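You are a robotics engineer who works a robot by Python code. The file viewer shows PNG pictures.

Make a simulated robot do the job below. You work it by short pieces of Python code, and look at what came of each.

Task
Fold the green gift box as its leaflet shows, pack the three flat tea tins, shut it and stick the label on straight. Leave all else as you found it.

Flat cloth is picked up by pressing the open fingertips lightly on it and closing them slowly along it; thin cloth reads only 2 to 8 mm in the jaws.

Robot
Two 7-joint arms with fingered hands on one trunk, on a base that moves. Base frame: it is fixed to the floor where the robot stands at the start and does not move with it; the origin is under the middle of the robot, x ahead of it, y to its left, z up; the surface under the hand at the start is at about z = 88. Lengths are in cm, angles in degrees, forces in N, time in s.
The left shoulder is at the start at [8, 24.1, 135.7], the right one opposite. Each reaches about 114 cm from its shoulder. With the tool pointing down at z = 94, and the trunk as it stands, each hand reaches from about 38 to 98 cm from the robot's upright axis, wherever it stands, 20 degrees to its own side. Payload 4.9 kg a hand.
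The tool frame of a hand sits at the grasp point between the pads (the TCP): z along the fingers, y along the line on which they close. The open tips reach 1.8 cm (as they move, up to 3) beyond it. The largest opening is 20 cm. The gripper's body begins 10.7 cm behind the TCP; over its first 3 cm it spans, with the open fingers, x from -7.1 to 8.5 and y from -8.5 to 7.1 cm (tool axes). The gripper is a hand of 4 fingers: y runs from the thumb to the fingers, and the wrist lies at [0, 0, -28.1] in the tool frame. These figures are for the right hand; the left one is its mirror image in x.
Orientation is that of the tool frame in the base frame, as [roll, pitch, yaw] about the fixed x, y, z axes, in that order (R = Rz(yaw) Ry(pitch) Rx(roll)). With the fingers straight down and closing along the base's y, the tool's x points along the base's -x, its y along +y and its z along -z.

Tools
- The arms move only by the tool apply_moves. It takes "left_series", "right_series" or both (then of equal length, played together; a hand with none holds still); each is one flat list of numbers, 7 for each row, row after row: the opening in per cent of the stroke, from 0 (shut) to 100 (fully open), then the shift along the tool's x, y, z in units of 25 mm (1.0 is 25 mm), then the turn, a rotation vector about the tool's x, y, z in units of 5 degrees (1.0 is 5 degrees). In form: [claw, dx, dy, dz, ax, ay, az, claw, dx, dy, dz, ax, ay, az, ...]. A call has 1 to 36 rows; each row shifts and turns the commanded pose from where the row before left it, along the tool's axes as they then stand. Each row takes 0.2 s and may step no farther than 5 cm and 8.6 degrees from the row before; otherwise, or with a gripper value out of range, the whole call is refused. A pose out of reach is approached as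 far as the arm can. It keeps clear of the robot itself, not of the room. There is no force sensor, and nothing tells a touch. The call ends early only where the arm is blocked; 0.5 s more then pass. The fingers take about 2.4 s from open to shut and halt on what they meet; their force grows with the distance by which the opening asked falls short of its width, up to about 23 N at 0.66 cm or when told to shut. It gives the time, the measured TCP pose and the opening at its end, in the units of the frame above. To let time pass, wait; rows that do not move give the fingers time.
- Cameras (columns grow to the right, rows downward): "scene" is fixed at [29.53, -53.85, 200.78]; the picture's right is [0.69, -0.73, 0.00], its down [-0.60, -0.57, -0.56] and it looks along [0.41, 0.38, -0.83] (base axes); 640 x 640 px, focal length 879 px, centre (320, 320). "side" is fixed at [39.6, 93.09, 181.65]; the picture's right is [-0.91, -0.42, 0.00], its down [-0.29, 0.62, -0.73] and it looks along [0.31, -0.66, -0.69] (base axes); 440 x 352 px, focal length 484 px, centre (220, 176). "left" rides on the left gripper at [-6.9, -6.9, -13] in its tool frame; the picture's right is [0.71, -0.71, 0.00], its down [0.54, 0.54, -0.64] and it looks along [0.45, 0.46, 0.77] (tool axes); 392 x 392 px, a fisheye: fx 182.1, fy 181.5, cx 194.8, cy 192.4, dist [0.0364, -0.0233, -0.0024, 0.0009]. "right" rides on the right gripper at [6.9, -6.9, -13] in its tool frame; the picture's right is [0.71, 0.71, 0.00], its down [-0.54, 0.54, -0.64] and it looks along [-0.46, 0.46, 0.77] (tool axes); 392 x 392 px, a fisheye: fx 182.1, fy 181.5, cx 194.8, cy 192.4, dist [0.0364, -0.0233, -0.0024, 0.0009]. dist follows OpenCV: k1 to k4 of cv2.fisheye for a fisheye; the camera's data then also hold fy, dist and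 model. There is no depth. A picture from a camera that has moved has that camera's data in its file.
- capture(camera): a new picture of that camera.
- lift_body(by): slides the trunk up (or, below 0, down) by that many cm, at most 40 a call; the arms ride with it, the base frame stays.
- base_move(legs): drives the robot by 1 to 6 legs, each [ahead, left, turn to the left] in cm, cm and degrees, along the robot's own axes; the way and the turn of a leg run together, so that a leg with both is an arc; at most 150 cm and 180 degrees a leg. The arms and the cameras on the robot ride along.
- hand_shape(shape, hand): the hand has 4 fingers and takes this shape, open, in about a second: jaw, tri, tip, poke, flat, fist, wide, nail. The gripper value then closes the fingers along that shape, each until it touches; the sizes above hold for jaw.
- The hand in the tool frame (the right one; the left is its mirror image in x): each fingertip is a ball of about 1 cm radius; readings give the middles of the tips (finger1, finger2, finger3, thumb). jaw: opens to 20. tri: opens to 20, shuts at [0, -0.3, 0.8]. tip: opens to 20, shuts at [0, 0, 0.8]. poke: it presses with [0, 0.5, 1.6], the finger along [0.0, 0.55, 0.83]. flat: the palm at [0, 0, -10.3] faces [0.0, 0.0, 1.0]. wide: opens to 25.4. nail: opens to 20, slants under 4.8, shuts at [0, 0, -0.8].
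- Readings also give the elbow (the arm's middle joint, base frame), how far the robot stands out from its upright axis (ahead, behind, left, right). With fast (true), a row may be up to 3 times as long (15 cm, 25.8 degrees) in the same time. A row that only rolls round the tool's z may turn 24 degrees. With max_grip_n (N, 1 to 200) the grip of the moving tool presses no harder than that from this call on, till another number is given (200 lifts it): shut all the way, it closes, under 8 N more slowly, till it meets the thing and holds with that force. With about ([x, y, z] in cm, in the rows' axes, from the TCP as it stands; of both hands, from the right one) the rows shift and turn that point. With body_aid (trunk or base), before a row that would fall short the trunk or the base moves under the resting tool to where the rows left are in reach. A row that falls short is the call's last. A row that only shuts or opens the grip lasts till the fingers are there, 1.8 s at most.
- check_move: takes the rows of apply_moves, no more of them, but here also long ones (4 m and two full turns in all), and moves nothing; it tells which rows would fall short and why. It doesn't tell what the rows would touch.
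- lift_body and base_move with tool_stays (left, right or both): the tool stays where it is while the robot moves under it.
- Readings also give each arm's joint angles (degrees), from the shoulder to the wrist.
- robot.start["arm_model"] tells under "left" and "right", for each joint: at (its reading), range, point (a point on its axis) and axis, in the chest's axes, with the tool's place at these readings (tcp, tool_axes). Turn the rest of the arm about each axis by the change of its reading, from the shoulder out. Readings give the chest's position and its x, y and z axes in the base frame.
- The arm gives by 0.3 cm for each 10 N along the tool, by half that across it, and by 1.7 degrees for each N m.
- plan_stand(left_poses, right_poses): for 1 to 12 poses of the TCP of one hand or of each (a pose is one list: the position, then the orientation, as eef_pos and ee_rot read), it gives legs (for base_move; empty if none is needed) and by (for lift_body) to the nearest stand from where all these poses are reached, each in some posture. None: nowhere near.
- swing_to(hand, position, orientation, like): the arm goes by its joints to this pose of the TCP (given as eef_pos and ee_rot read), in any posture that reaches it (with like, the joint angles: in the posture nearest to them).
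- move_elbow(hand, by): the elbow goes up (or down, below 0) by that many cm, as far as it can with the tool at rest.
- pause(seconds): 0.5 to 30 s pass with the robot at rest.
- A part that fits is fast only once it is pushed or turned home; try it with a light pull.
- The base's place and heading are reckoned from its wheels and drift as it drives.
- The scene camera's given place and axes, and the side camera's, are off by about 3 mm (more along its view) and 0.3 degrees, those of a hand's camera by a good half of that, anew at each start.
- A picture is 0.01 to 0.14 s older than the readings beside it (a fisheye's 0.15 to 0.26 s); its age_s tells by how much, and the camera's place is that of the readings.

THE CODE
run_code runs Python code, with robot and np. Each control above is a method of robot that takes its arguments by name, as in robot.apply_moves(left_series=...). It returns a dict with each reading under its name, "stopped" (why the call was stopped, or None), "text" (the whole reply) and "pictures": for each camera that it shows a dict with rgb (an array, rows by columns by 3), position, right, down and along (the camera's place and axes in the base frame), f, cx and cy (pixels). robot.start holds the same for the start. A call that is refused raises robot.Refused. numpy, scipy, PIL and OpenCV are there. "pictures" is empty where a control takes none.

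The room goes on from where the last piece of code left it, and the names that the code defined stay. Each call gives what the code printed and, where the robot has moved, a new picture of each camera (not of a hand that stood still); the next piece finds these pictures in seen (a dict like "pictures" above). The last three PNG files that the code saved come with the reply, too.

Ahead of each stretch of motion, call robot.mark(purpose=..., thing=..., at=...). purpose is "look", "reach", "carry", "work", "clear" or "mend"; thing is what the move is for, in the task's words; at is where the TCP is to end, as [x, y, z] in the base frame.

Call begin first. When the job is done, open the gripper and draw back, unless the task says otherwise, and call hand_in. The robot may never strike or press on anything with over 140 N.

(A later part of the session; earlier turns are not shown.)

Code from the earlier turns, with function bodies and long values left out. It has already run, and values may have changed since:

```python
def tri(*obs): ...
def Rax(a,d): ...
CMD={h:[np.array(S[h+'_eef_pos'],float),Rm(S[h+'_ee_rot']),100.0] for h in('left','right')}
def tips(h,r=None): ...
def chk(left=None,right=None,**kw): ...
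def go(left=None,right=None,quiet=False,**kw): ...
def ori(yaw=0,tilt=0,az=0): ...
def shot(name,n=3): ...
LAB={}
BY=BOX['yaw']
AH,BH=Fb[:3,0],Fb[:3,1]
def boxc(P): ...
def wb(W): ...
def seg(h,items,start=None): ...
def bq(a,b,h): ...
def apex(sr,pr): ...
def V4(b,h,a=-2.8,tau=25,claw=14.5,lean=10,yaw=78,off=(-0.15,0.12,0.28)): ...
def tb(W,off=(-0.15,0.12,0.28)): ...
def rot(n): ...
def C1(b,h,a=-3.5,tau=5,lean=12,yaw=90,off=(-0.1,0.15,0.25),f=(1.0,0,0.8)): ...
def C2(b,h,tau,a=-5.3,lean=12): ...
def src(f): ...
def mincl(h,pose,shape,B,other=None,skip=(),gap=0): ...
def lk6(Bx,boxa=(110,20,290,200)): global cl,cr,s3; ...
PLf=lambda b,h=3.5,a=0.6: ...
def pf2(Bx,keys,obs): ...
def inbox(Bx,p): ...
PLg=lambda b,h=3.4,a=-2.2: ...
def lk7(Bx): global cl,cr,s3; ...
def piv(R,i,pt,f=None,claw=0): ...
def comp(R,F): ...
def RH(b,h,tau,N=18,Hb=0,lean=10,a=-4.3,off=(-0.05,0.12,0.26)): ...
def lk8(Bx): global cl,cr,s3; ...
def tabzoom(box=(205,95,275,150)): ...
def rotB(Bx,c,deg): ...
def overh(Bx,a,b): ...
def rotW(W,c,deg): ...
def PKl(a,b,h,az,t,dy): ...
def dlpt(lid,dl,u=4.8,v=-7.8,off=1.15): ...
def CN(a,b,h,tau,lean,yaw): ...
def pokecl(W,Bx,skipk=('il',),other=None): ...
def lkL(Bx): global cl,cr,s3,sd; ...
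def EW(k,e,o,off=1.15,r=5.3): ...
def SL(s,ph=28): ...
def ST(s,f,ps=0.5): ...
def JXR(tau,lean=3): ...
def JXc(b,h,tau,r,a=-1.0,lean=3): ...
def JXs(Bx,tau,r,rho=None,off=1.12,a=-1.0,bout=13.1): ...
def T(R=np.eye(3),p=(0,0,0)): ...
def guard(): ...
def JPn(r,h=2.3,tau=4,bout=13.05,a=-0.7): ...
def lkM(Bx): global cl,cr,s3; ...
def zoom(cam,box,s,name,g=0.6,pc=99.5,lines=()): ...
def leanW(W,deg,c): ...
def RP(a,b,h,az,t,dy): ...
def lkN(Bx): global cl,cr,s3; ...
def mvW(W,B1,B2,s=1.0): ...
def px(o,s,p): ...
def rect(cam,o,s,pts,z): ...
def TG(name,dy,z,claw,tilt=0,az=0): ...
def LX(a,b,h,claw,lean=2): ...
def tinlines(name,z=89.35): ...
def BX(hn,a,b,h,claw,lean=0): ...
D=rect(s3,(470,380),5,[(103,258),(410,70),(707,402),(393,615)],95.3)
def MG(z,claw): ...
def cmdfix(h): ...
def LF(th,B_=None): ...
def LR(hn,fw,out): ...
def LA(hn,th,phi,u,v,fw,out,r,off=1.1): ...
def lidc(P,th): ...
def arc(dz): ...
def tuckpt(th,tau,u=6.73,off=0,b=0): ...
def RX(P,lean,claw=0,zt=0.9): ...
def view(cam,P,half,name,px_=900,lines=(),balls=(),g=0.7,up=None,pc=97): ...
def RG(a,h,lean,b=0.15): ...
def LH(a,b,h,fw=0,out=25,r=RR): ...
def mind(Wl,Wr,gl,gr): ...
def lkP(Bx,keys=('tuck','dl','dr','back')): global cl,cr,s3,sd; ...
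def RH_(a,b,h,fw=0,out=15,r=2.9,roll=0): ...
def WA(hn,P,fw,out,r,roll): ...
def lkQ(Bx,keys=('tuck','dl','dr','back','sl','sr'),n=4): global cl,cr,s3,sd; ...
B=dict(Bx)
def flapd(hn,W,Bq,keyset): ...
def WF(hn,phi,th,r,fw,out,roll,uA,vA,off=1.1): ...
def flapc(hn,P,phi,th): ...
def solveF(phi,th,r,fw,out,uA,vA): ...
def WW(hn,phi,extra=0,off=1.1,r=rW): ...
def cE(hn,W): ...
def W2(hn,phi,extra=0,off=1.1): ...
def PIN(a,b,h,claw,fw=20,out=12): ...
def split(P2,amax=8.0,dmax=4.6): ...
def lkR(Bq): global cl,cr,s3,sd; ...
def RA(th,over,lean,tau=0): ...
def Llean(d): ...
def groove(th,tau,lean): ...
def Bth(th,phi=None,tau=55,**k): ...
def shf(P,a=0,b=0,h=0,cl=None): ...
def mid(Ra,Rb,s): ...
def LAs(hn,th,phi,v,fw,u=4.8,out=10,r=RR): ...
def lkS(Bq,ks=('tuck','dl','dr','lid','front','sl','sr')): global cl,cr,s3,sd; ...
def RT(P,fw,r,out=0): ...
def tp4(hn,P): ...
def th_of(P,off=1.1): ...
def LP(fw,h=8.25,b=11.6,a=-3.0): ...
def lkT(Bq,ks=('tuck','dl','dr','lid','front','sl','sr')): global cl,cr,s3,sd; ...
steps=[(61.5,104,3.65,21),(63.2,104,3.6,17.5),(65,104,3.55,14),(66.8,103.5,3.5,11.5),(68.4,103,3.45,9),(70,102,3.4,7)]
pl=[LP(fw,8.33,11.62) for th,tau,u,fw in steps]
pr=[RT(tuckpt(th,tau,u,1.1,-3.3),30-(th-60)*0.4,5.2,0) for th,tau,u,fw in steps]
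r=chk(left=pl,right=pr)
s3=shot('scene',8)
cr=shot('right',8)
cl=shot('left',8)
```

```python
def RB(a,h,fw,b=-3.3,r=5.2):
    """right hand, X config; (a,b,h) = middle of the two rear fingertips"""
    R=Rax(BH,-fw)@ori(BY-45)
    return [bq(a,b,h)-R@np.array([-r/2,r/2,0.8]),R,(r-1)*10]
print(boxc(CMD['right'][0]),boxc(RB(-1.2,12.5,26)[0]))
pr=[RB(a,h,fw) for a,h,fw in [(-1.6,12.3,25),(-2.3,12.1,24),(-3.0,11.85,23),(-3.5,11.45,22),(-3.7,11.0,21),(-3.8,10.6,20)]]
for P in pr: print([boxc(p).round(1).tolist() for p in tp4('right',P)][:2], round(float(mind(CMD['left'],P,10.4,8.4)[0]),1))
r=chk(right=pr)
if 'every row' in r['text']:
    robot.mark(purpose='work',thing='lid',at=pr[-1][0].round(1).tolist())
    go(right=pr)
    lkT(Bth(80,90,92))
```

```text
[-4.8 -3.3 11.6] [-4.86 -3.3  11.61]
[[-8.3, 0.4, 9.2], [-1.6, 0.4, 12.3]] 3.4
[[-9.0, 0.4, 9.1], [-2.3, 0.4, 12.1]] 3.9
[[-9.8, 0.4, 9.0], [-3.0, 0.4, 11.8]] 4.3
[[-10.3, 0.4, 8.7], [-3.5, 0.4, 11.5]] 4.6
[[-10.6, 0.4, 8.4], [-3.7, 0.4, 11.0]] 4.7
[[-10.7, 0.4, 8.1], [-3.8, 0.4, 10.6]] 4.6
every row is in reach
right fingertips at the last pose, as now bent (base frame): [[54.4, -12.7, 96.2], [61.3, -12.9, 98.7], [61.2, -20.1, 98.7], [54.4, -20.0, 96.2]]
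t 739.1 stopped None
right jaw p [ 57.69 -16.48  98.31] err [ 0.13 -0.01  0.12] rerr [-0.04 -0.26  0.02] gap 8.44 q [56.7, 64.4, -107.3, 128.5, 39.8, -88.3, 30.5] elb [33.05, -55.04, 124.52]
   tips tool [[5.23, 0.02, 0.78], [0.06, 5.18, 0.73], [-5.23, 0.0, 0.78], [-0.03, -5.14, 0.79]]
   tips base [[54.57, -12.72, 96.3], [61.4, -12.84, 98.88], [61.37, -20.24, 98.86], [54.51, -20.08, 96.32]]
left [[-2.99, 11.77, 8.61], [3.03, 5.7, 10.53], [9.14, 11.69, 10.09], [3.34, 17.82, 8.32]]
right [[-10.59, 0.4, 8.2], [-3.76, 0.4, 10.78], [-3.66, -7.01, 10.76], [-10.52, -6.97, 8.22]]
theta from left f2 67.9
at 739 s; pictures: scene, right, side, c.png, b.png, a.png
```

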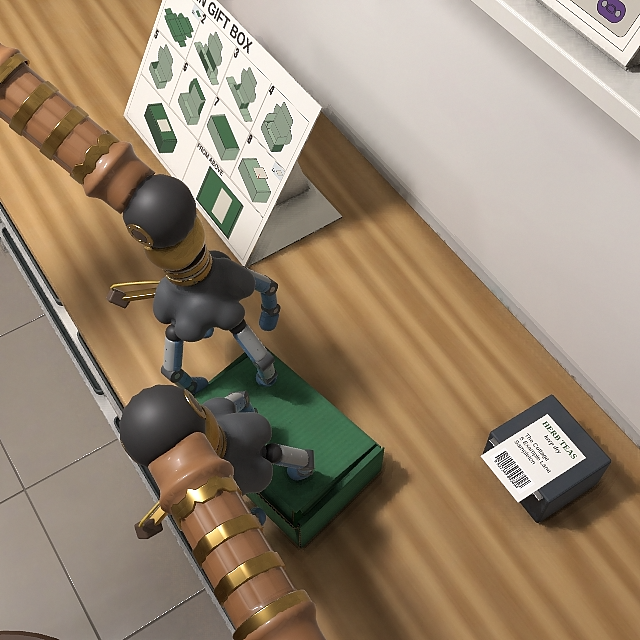

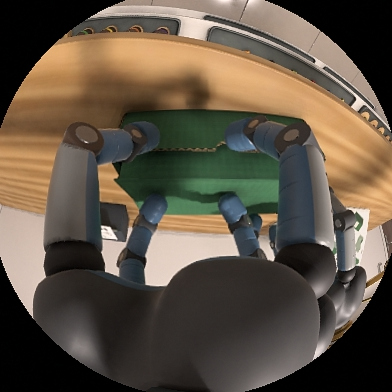

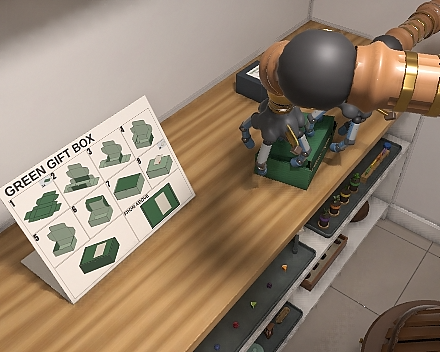

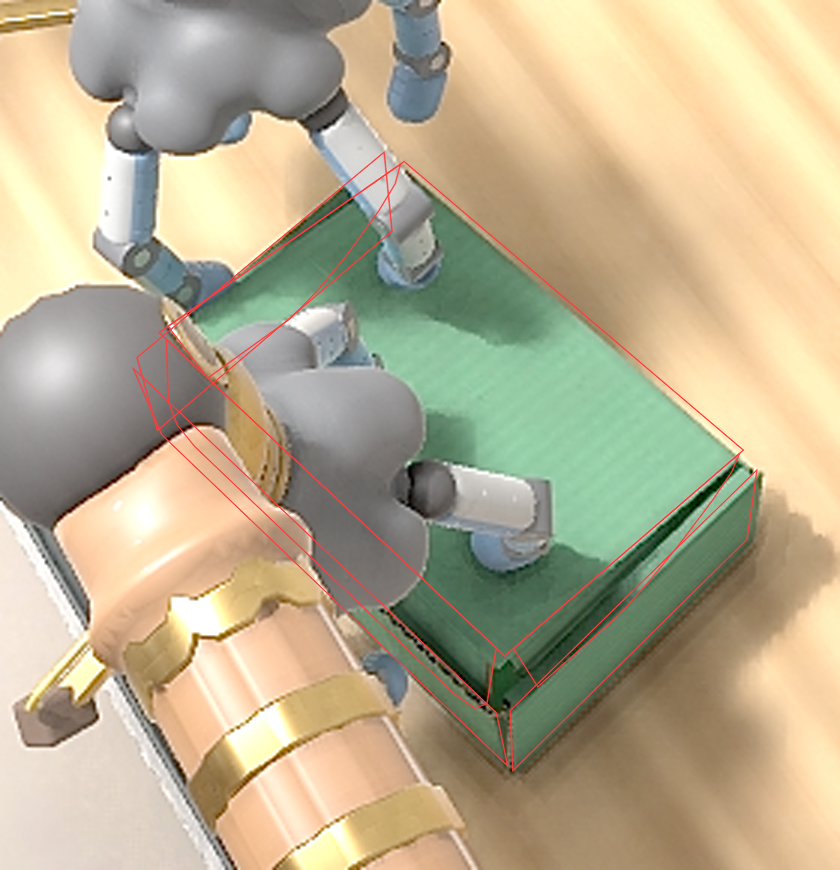

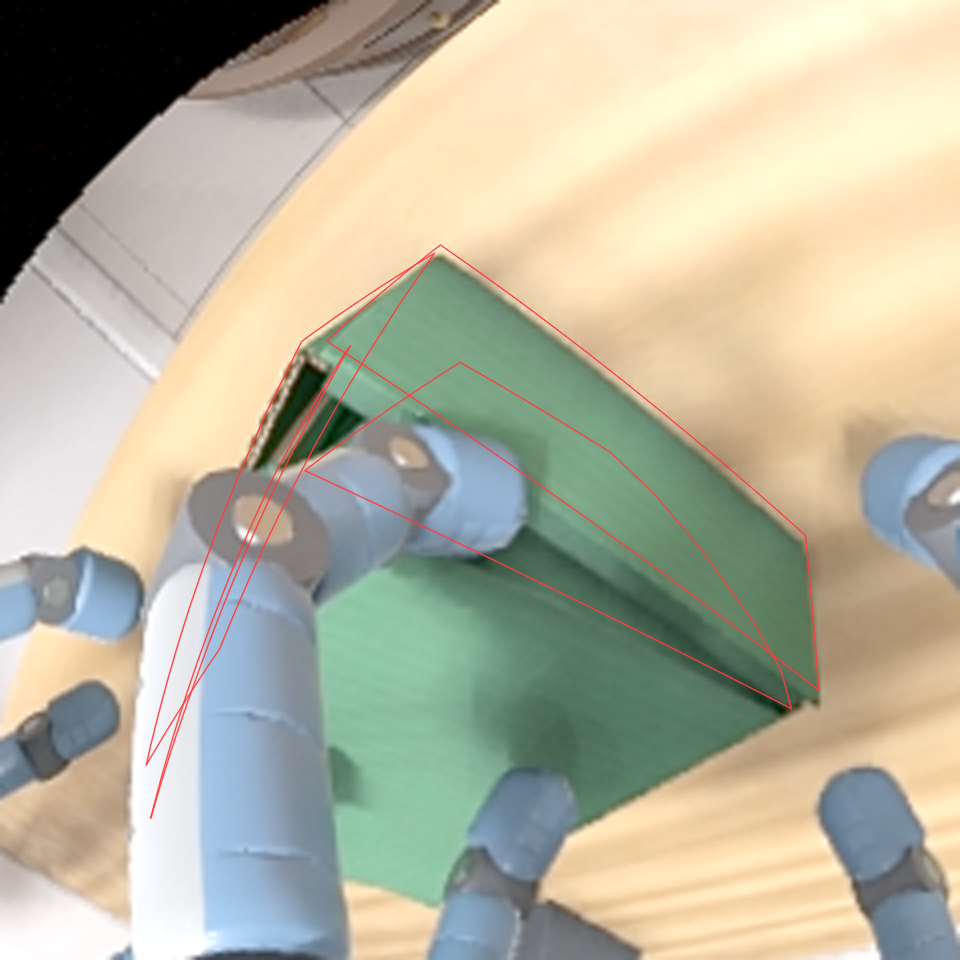

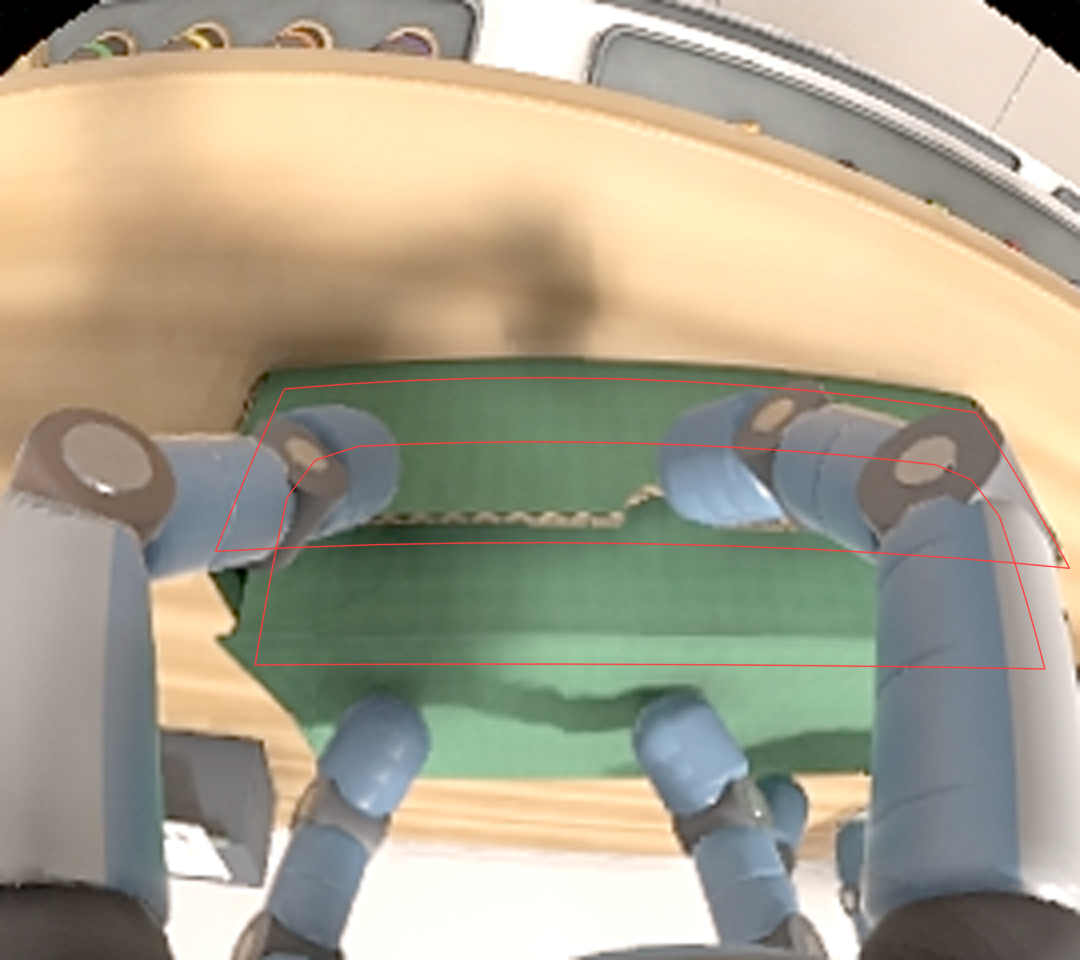

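```python
c0=CMD['left']
pl=seg('left',[(shf(c0,0,0.4,0.7),1),(shf(c0,0,1.4,2.2),1),(shf(c0,0.2,2.4,4.8),1),(shf(c0,0.5,3.0,7.5),1),(shf(c0,0.6,3.2,9.0),1)])
pr=[RB(a,h,fw) for a,h,fw in [(-3.8,10.55,20),(-3.85,10.2,20),(-3.9,9.75,19.5),(-3.95,9.3,19),(-4.0,8.95,18.5),(-4.0,8.7,18),(-4.0,8.55,18)]]
S=split({'left':pl,'right':pr})
r=chk(left=S['left'],right=S['right'])
if 'every row' in r['text']:
    robot.mark(purpose='work',thing='lid',at=pr[-1][0].round(1).tolist())
    go(left=S['left'],right=S['right'])
    B['back']=89.5
    lkT(Bth(90,90,90))
```

```text
every row is in reach
left fingertips at the last pose, as now bent (base frame): [[63.0, 1.6, 105.4], [68.9, -4.5, 107.3], [75.2, 1.5, 107.0], [69.4, 7.7, 105.1]]
right fingertips at the last pose, as now bent (base frame): [[54.2, -12.7, 94.4], [61.1, -12.8, 96.6], [61.0, -20.2, 96.6], [54.1, -20.0, 94.4]]
t 741.0 stopped None
left jaw p [ 69.1    1.68 107.  ] err [0.03 0.09 0.03] rerr [-0.71 -0.69 -0.19] gap 10.37 q [26.2, 104.1, -116.6, 102.5, 94.8, -48.9, -18.6] elb [48.87, 40.13, 153.73]
   tips tool [[-6.19, 0.09, 0.79], [0.07, 6.18, 0.77], [6.04, 0.04, 0.79], [0.03, -6.14, 0.72]]
   tips base [[63.06, 1.56, 105.42], [69.0, -4.53, 107.4], [75.18, 1.38, 107.05], [69.49, 7.57, 105.17]]
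right jaw p [ 57.4  -16.46  96.32] err [0.05 0.   0.05] rerr [ 0.06 -0.03 -0.05] gap 8.44 q [56.6, 63.6, -108.1, 126.6, 40.7, -87.5, 29.6] elb [33.29, -54.8, 123.49]
   tips tool [[5.23, 0.02, 0.78], [0.06, 5.17, 0.85], [-5.05, -0.1, 0.79], [-0.03, -5.14, 0.79]]
   tips base [[54.21, -12.69, 94.44], [61.17, -12.83, 96.63], [60.91, -20.17, 96.65], [54.14, -20.05, 94.45]]
left [[-2.34, 14.82, 17.32], [3.69, 8.83, 19.3], [9.78, 14.85, 18.95], [3.98, 20.95, 17.07]]
right [[-10.95, 0.42, 6.34], [-3.99, 0.4, 8.53], [-4.12, -6.94, 8.55], [-10.89, -6.95, 6.35]]
theta from left f2 24.6
at 741 s; pictures: scene, right, left, side, c.png, b.png, a.png
```

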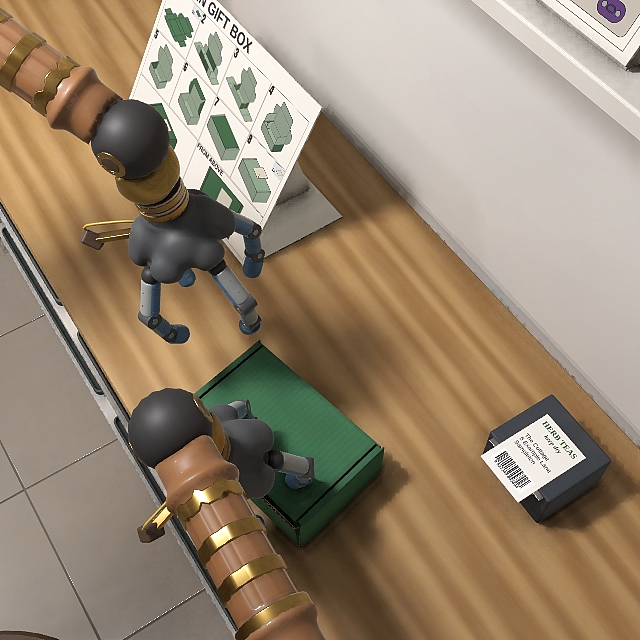

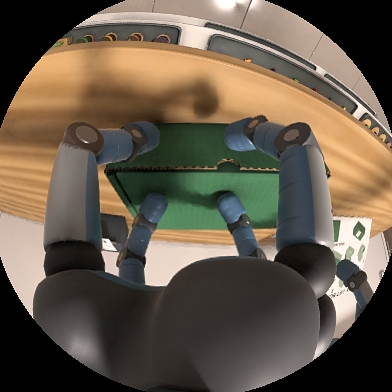

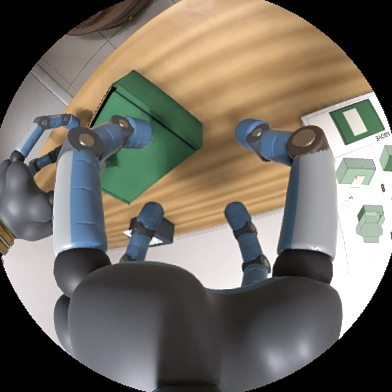

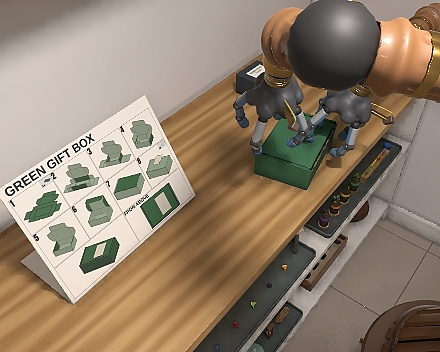

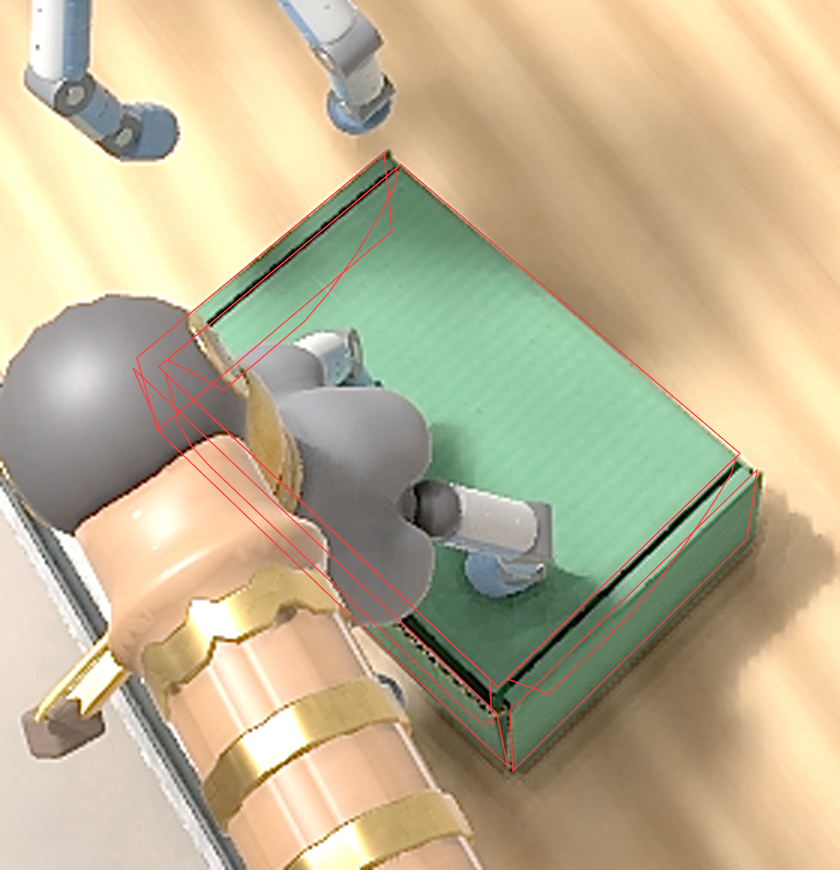

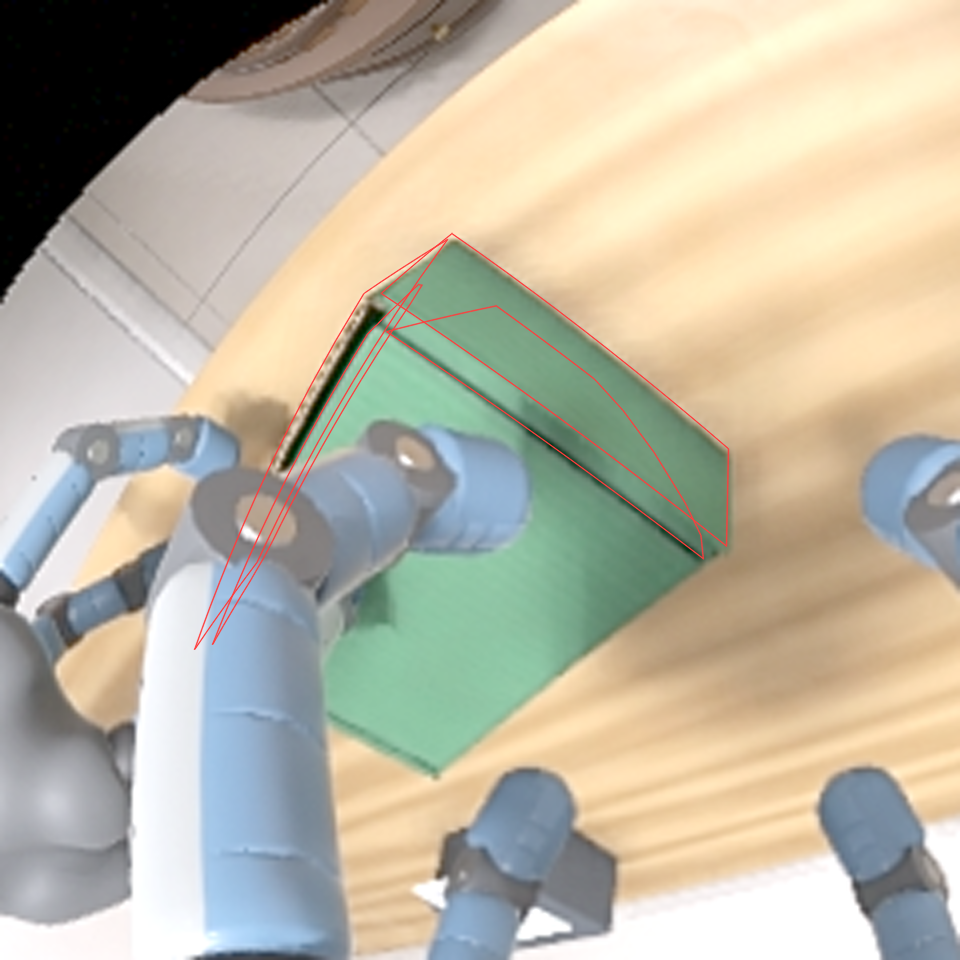

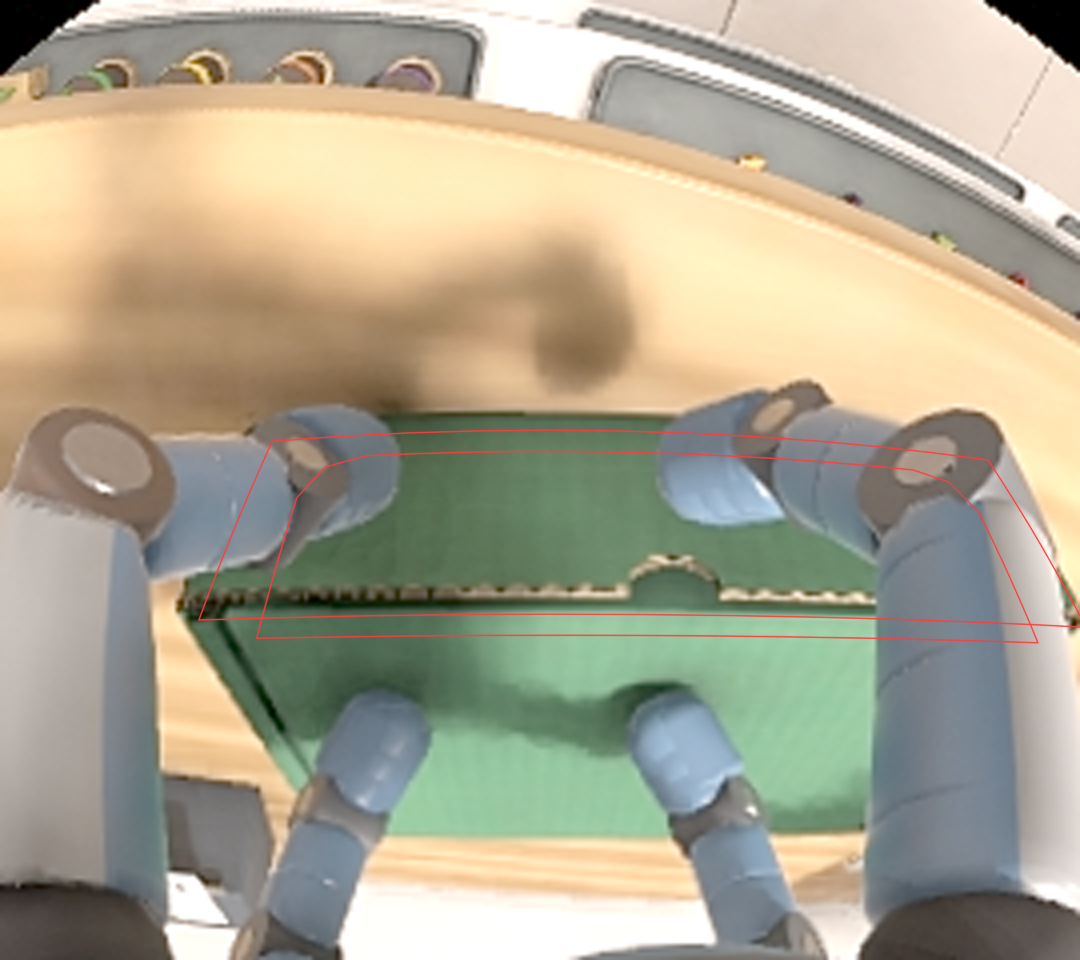

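```python
pr=[RB(a,h,fw) for a,h,fw in [(-4.0,8.35,18),(-4.0,8.15,18)]]
robot.mark(purpose='work',thing='lid',at=pr[-1][0].round(1).tolist())
go(right=pr)
print([boxc(p).round(2).tolist() for p in tips('right')])
s3=shot('scene',4); cl=shot('left',4); cr=shot('right',4)
zoom(s3,(180,330,400,560),4,'c.png',pc=92); zoom(cr,(90,120,345,240),4.5,'a.png',pc=90)
```

```text
t 741.9 stopped None
right jaw p [ 57.45 -16.54  96.08] err [ 0.1  -0.08  0.21] rerr [ 0.11 -0.38  0.02] gap 8.49 q [56.6, 63.8, -108.8, 126.4, 40.2, -86.8, 30.0] elb [33.02, -54.86, 123.97]
   tips tool [[5.23, 0.02, 0.78], [0.04, 5.28, 0.78], [-5.19, -0.06, 0.79], [-0.03, -5.14, 0.79]]
   tips base [[54.26, -12.77, 94.19], [61.28, -12.84, 96.52], [61.08, -20.32, 96.47], [54.21, -20.14, 94.18]]
[[-10.89, 0.34, 6.09], [-3.88, 0.39, 8.42], [-3.95, -7.09, 8.37], [-10.82, -7.03, 6.08]]
at 742 s; pictures: scene, side, c.png, a.png
```

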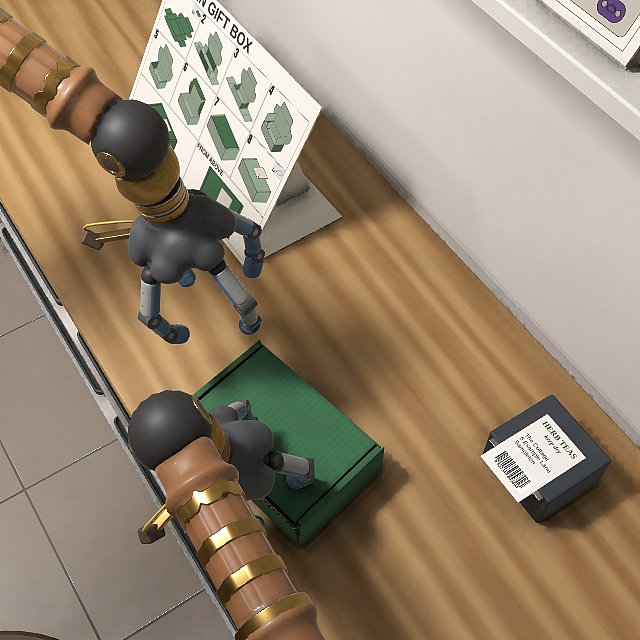

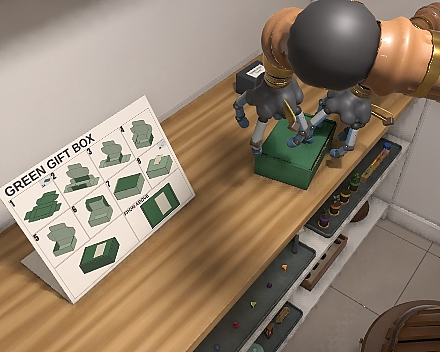

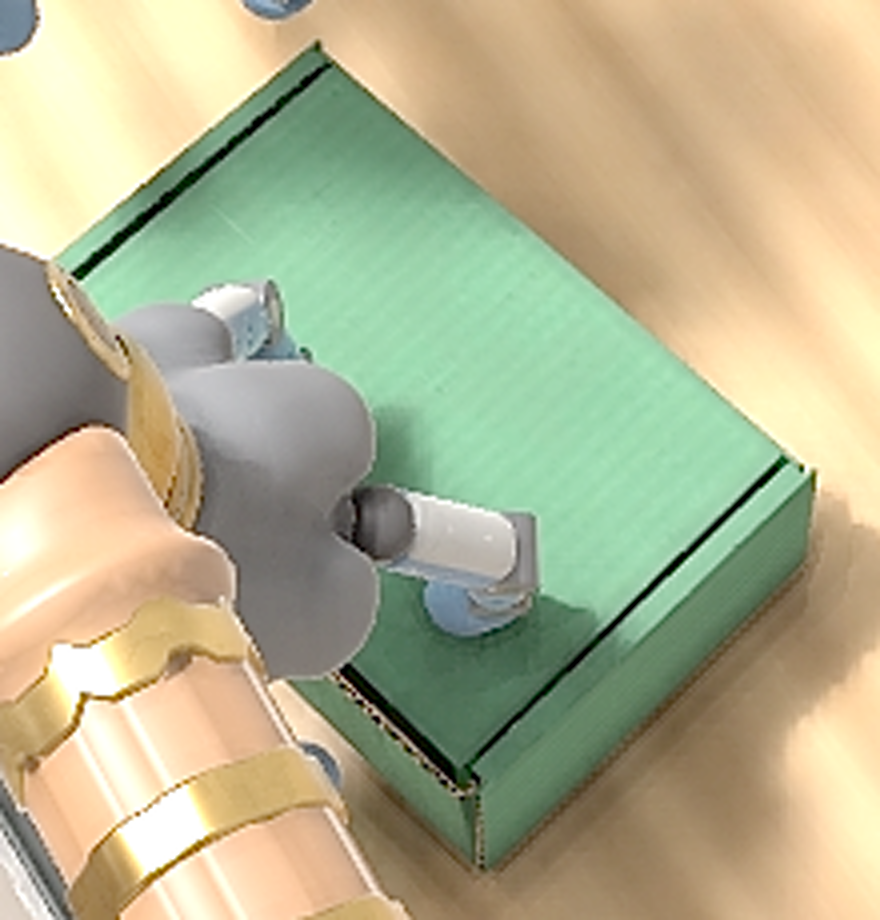

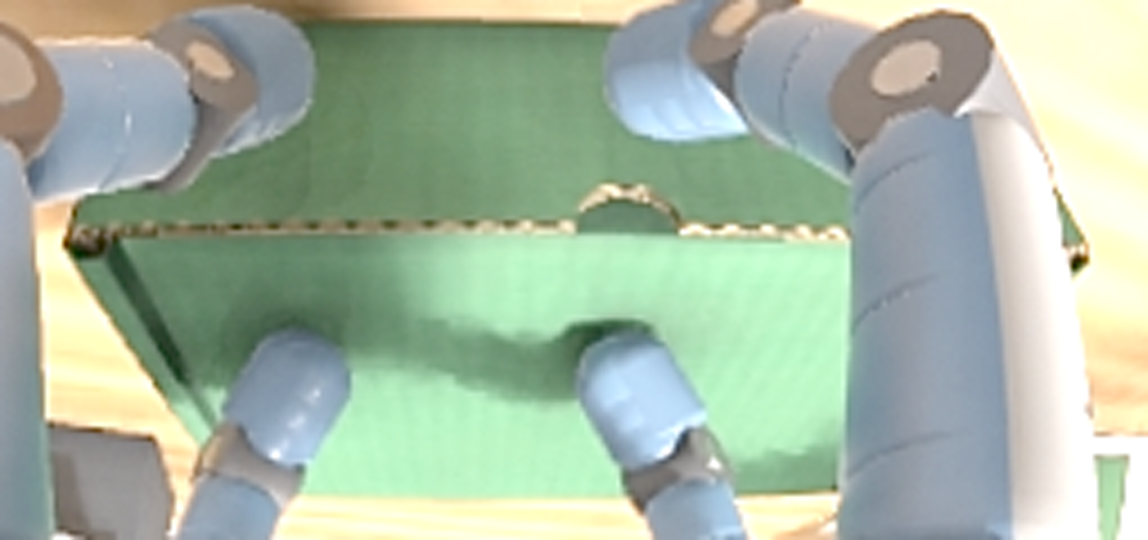

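```python
pr=[RB(-4.0,7.85,18)]
go(right=pr)
print([boxc(p).round(2).tolist() for p in tips('right')])
s3b=shot('scene',4); cr2=shot('right',4)
zoom(s3b,(180,330,400,560),4,'c.png',pc=92); zoom(cr2,(90,120,345,240),4.5,'a.png',pc=90)
```

```text
t 742.5 stopped None
right jaw p [ 57.42 -16.5   96.07] err [ 0.07 -0.04  0.5 ] rerr [ 0.01 -0.87 -0.02] gap 8.46 q [56.7, 63.7, -109.1, 126.5, 39.5, -86.7, 30.1] elb [33.0, -54.84, 123.92]
   tips tool [[5.23, 0.02, 0.78], [0.05, 5.22, 0.82], [-5.19, -0.06, 0.79], [-0.03, -5.14, 0.79]]
   tips base [[54.25, -12.73, 94.14], [61.21, -12.84, 96.48], [61.04, -20.28, 96.49], [54.19, -20.1, 94.15]]
[[-10.91, 0.38, 6.04], [-3.95, 0.39, 8.38], [-3.99, -7.05, 8.39], [-10.84, -6.99, 6.05]]
at 743 s; pictures: scene, side, c.png, a.png
```

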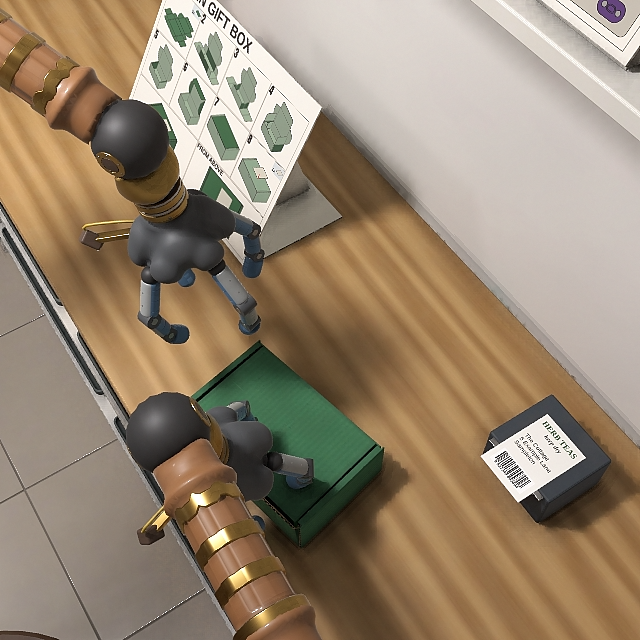

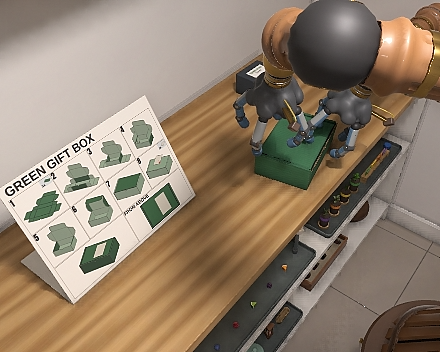

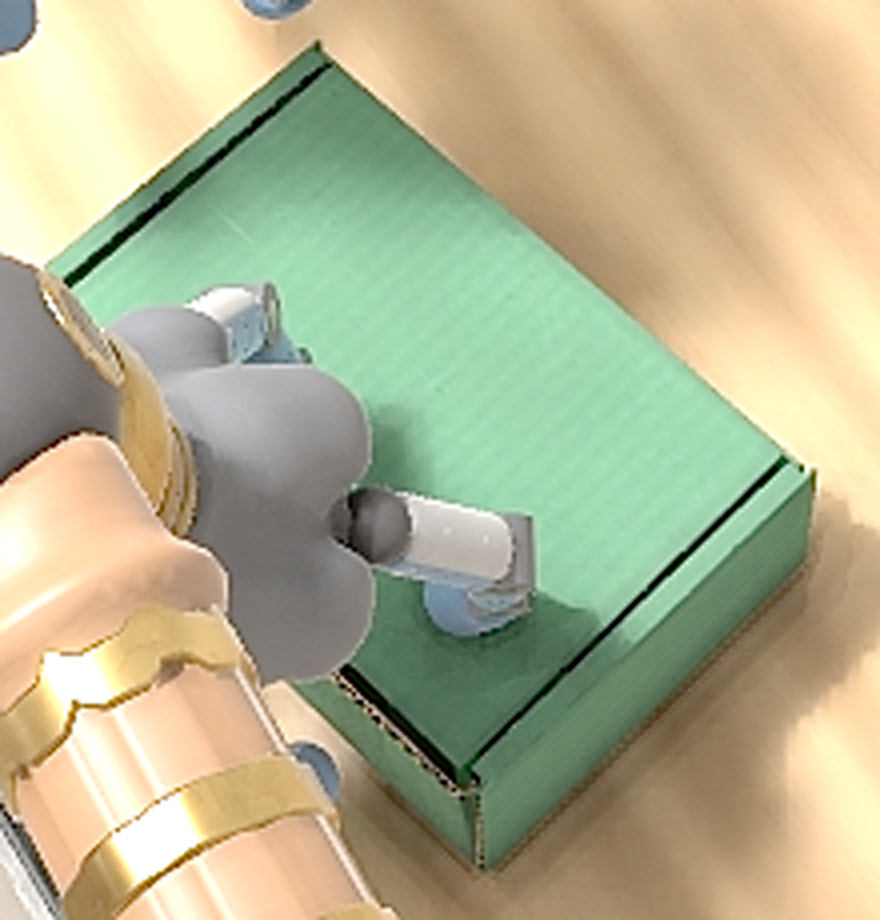

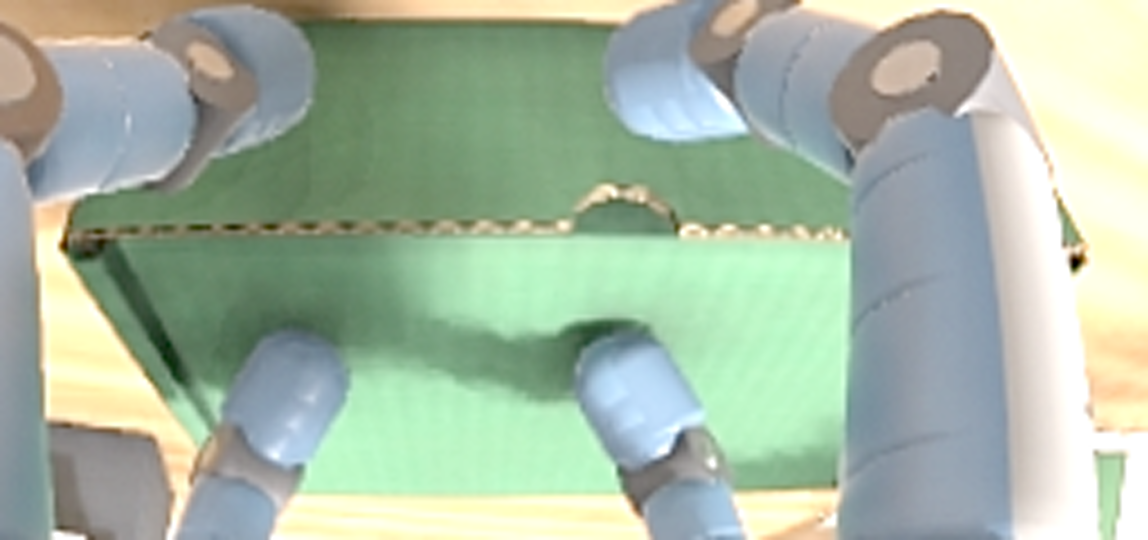

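```python
pr=[RB(-4.0,h,18) for h in (8.3,8.7,9.3,10.3)]
robot.mark(purpose='clear',thing='lid',at=pr[-1][0].round(1).tolist())
go(right=pr)
print([boxc(p).round(2).tolist() for p in tips('right')])
s3=shot('scene',4); cr=shot('right',4); cl=shot('left',4)
zoom(s3,(180,330,400,560),4,'c.png',pc=92); zoom(cr,(90,100,345,240),4.5,'a.png',pc=90); zoom(cl,(70,55,220,215),6,'b.png',pc=90)
```

```text
t 743.7 stopped None
right jaw p [ 57.51 -16.31  98.08] err [0.16 0.15 0.06] rerr [-0.08 -0.02  0.03] gap 8.45 q [56.2, 64.6, -106.4, 127.6, 42.6, -88.7, 29.9] elb [33.24, -55.2, 124.24]
   tips tool [[5.23, 0.02, 0.78], [0.05, 5.22, 0.82], [-5.12, 0.05, 0.77], [-0.03, -5.14, 0.79]]
   tips base [[54.31, -12.55, 96.19], [61.3, -12.65, 98.43], [61.16, -19.96, 98.48], [54.26, -19.91, 96.22]]
[[-10.85, 0.57, 8.09], [-3.86, 0.59, 10.33], [-3.87, -6.73, 10.38], [-10.78, -6.8, 8.12]]
at 744 s; pictures: scene, right, side, c.png, a.png, b.png
```

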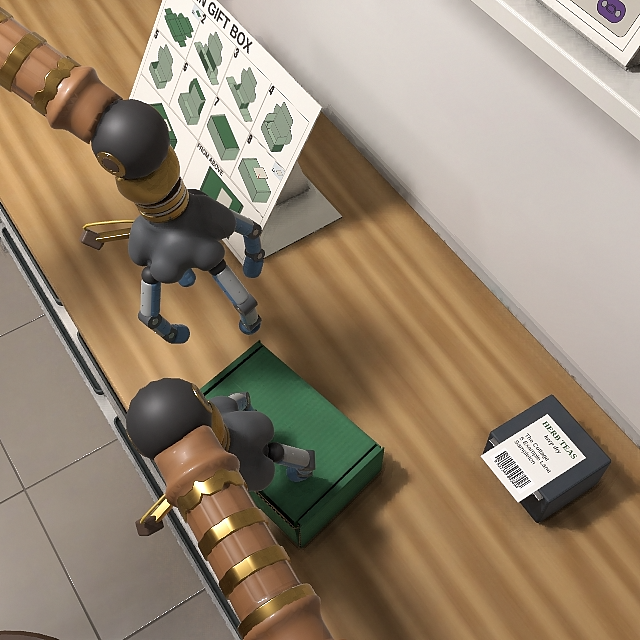

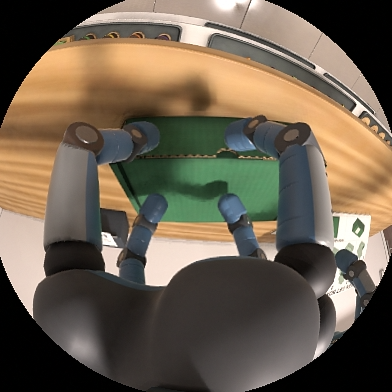

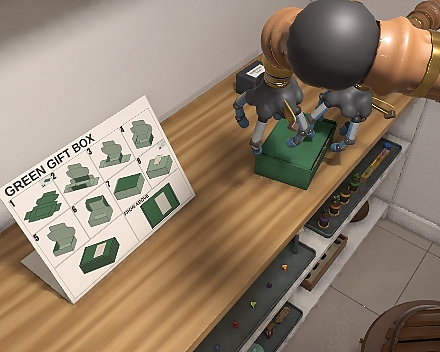

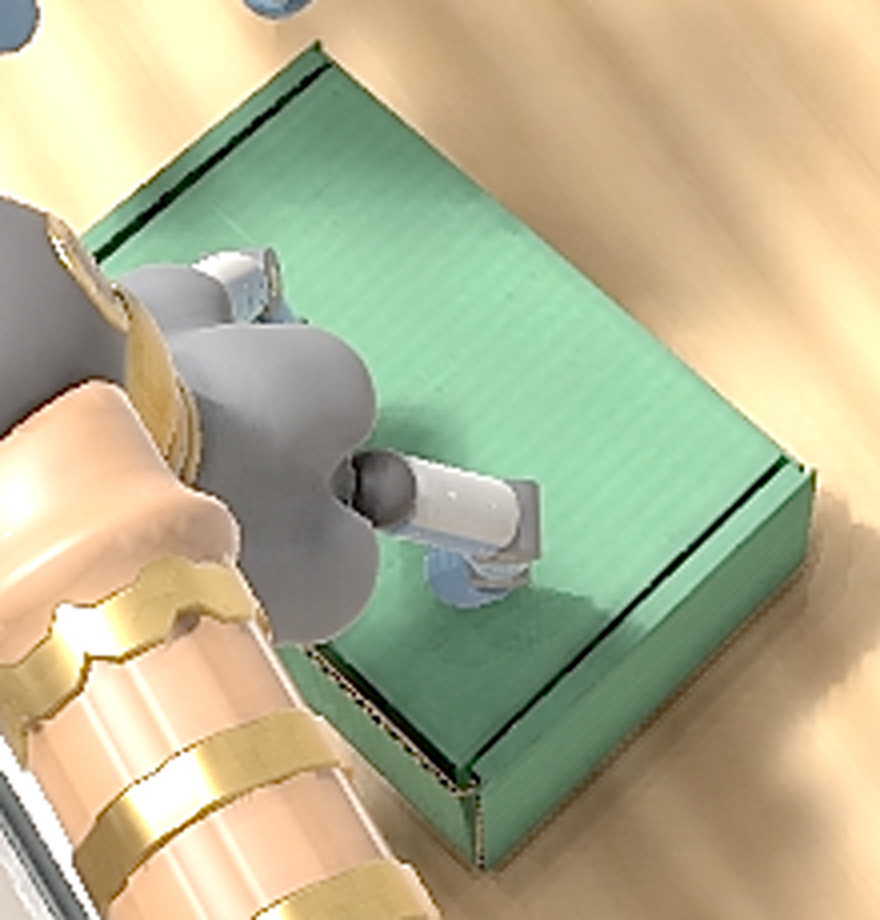

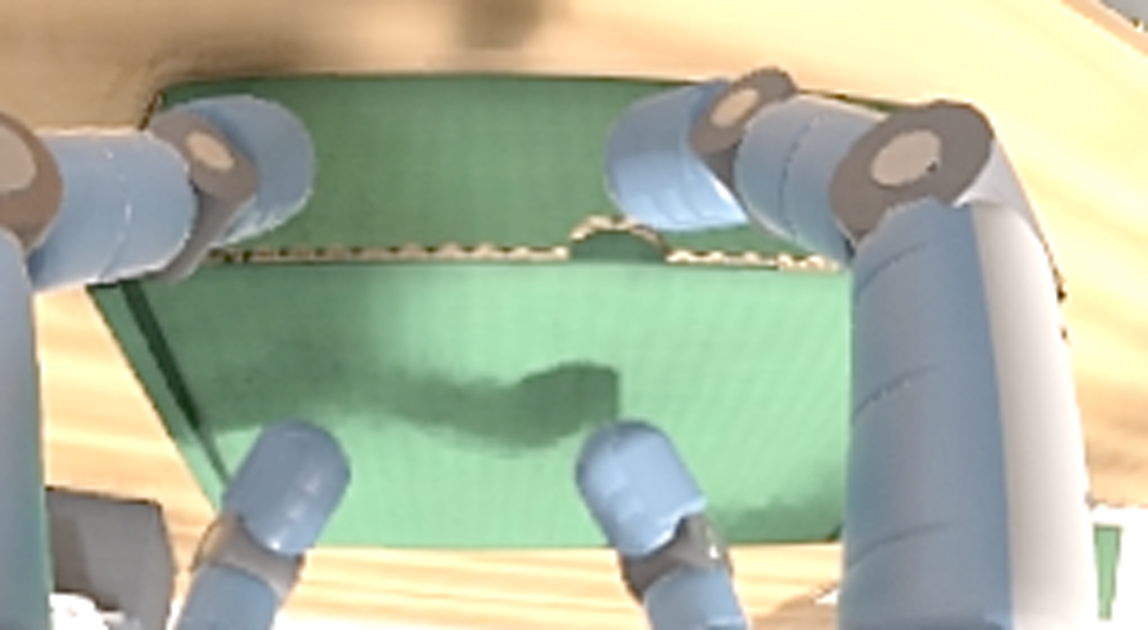

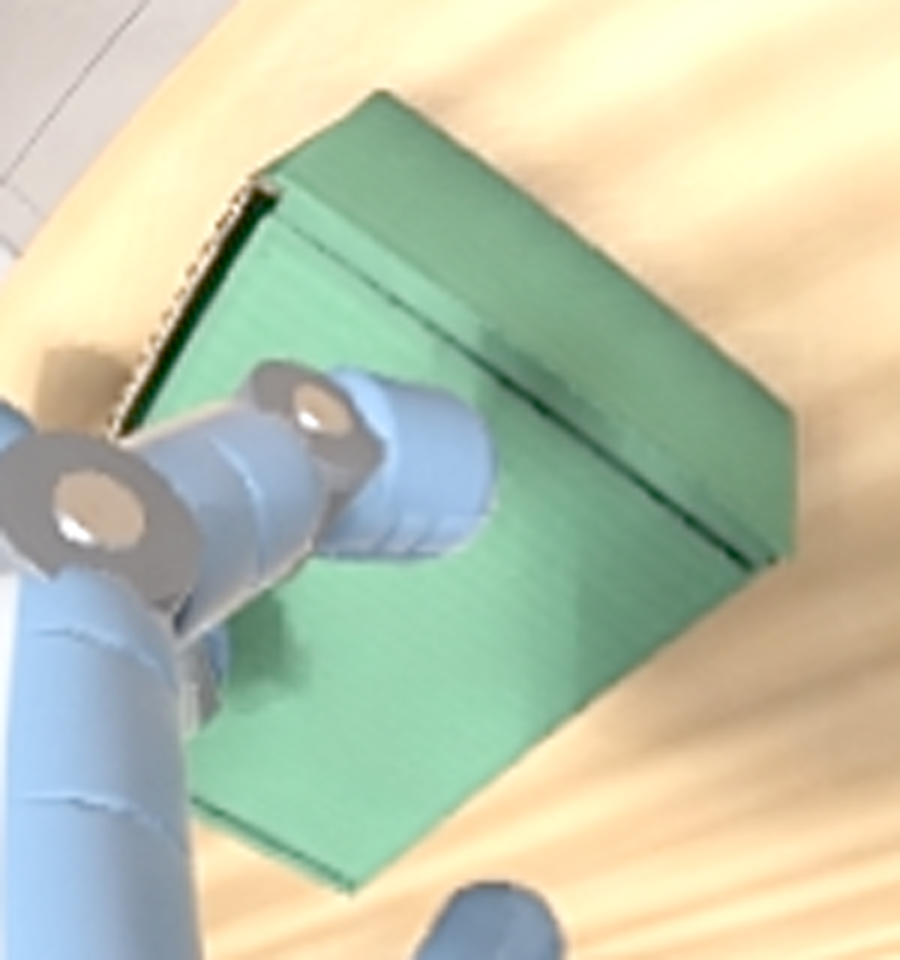

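```python
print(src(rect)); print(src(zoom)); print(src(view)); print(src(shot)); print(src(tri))
s3=shot('scene',12); sd=shot('side',12)
zoom(s3,(465,380,625,535),6,'c.png'); zoom(sd,(55,165,200,290),7,'b.png'); zoom(s3,(185,135,295,255),8,'a.png')
print(D,LAB)
```

```text
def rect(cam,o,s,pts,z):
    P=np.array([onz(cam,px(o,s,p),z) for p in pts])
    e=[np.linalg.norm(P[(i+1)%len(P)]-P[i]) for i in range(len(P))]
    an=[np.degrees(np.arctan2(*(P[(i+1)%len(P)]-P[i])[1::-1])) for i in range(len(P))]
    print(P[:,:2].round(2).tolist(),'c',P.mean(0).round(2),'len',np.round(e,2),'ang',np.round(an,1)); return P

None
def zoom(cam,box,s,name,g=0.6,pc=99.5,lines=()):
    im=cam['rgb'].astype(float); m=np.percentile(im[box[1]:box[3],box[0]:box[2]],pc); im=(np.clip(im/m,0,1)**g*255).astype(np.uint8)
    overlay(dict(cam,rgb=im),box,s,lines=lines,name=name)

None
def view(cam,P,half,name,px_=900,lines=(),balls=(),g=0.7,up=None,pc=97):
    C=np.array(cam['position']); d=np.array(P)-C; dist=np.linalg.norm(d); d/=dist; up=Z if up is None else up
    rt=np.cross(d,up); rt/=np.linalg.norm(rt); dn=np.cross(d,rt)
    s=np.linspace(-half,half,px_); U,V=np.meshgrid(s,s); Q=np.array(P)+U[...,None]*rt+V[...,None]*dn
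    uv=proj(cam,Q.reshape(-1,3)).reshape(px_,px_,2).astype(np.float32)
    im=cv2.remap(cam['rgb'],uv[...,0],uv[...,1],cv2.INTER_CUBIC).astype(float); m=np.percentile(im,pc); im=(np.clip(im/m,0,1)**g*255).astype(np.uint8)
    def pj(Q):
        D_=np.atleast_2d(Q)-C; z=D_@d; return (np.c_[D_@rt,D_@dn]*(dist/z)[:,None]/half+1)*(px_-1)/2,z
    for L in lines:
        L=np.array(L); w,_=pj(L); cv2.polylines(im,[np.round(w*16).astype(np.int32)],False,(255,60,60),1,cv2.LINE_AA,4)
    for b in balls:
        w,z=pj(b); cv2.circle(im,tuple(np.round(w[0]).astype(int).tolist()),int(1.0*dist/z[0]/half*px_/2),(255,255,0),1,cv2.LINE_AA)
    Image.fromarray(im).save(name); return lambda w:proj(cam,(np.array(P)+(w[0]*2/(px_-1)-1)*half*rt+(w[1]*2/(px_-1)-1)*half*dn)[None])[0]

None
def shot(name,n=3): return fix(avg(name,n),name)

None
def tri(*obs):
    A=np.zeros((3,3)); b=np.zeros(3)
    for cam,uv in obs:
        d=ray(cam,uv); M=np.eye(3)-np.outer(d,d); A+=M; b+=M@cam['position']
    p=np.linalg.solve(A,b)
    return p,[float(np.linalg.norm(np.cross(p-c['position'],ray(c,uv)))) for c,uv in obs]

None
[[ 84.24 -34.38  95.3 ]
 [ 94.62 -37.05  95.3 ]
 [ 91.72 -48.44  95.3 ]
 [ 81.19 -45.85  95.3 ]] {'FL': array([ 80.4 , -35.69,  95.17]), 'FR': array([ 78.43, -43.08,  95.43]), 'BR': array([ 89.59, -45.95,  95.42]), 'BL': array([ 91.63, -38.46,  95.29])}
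at 744 s; pictures: c.png, b.png, a.png
```

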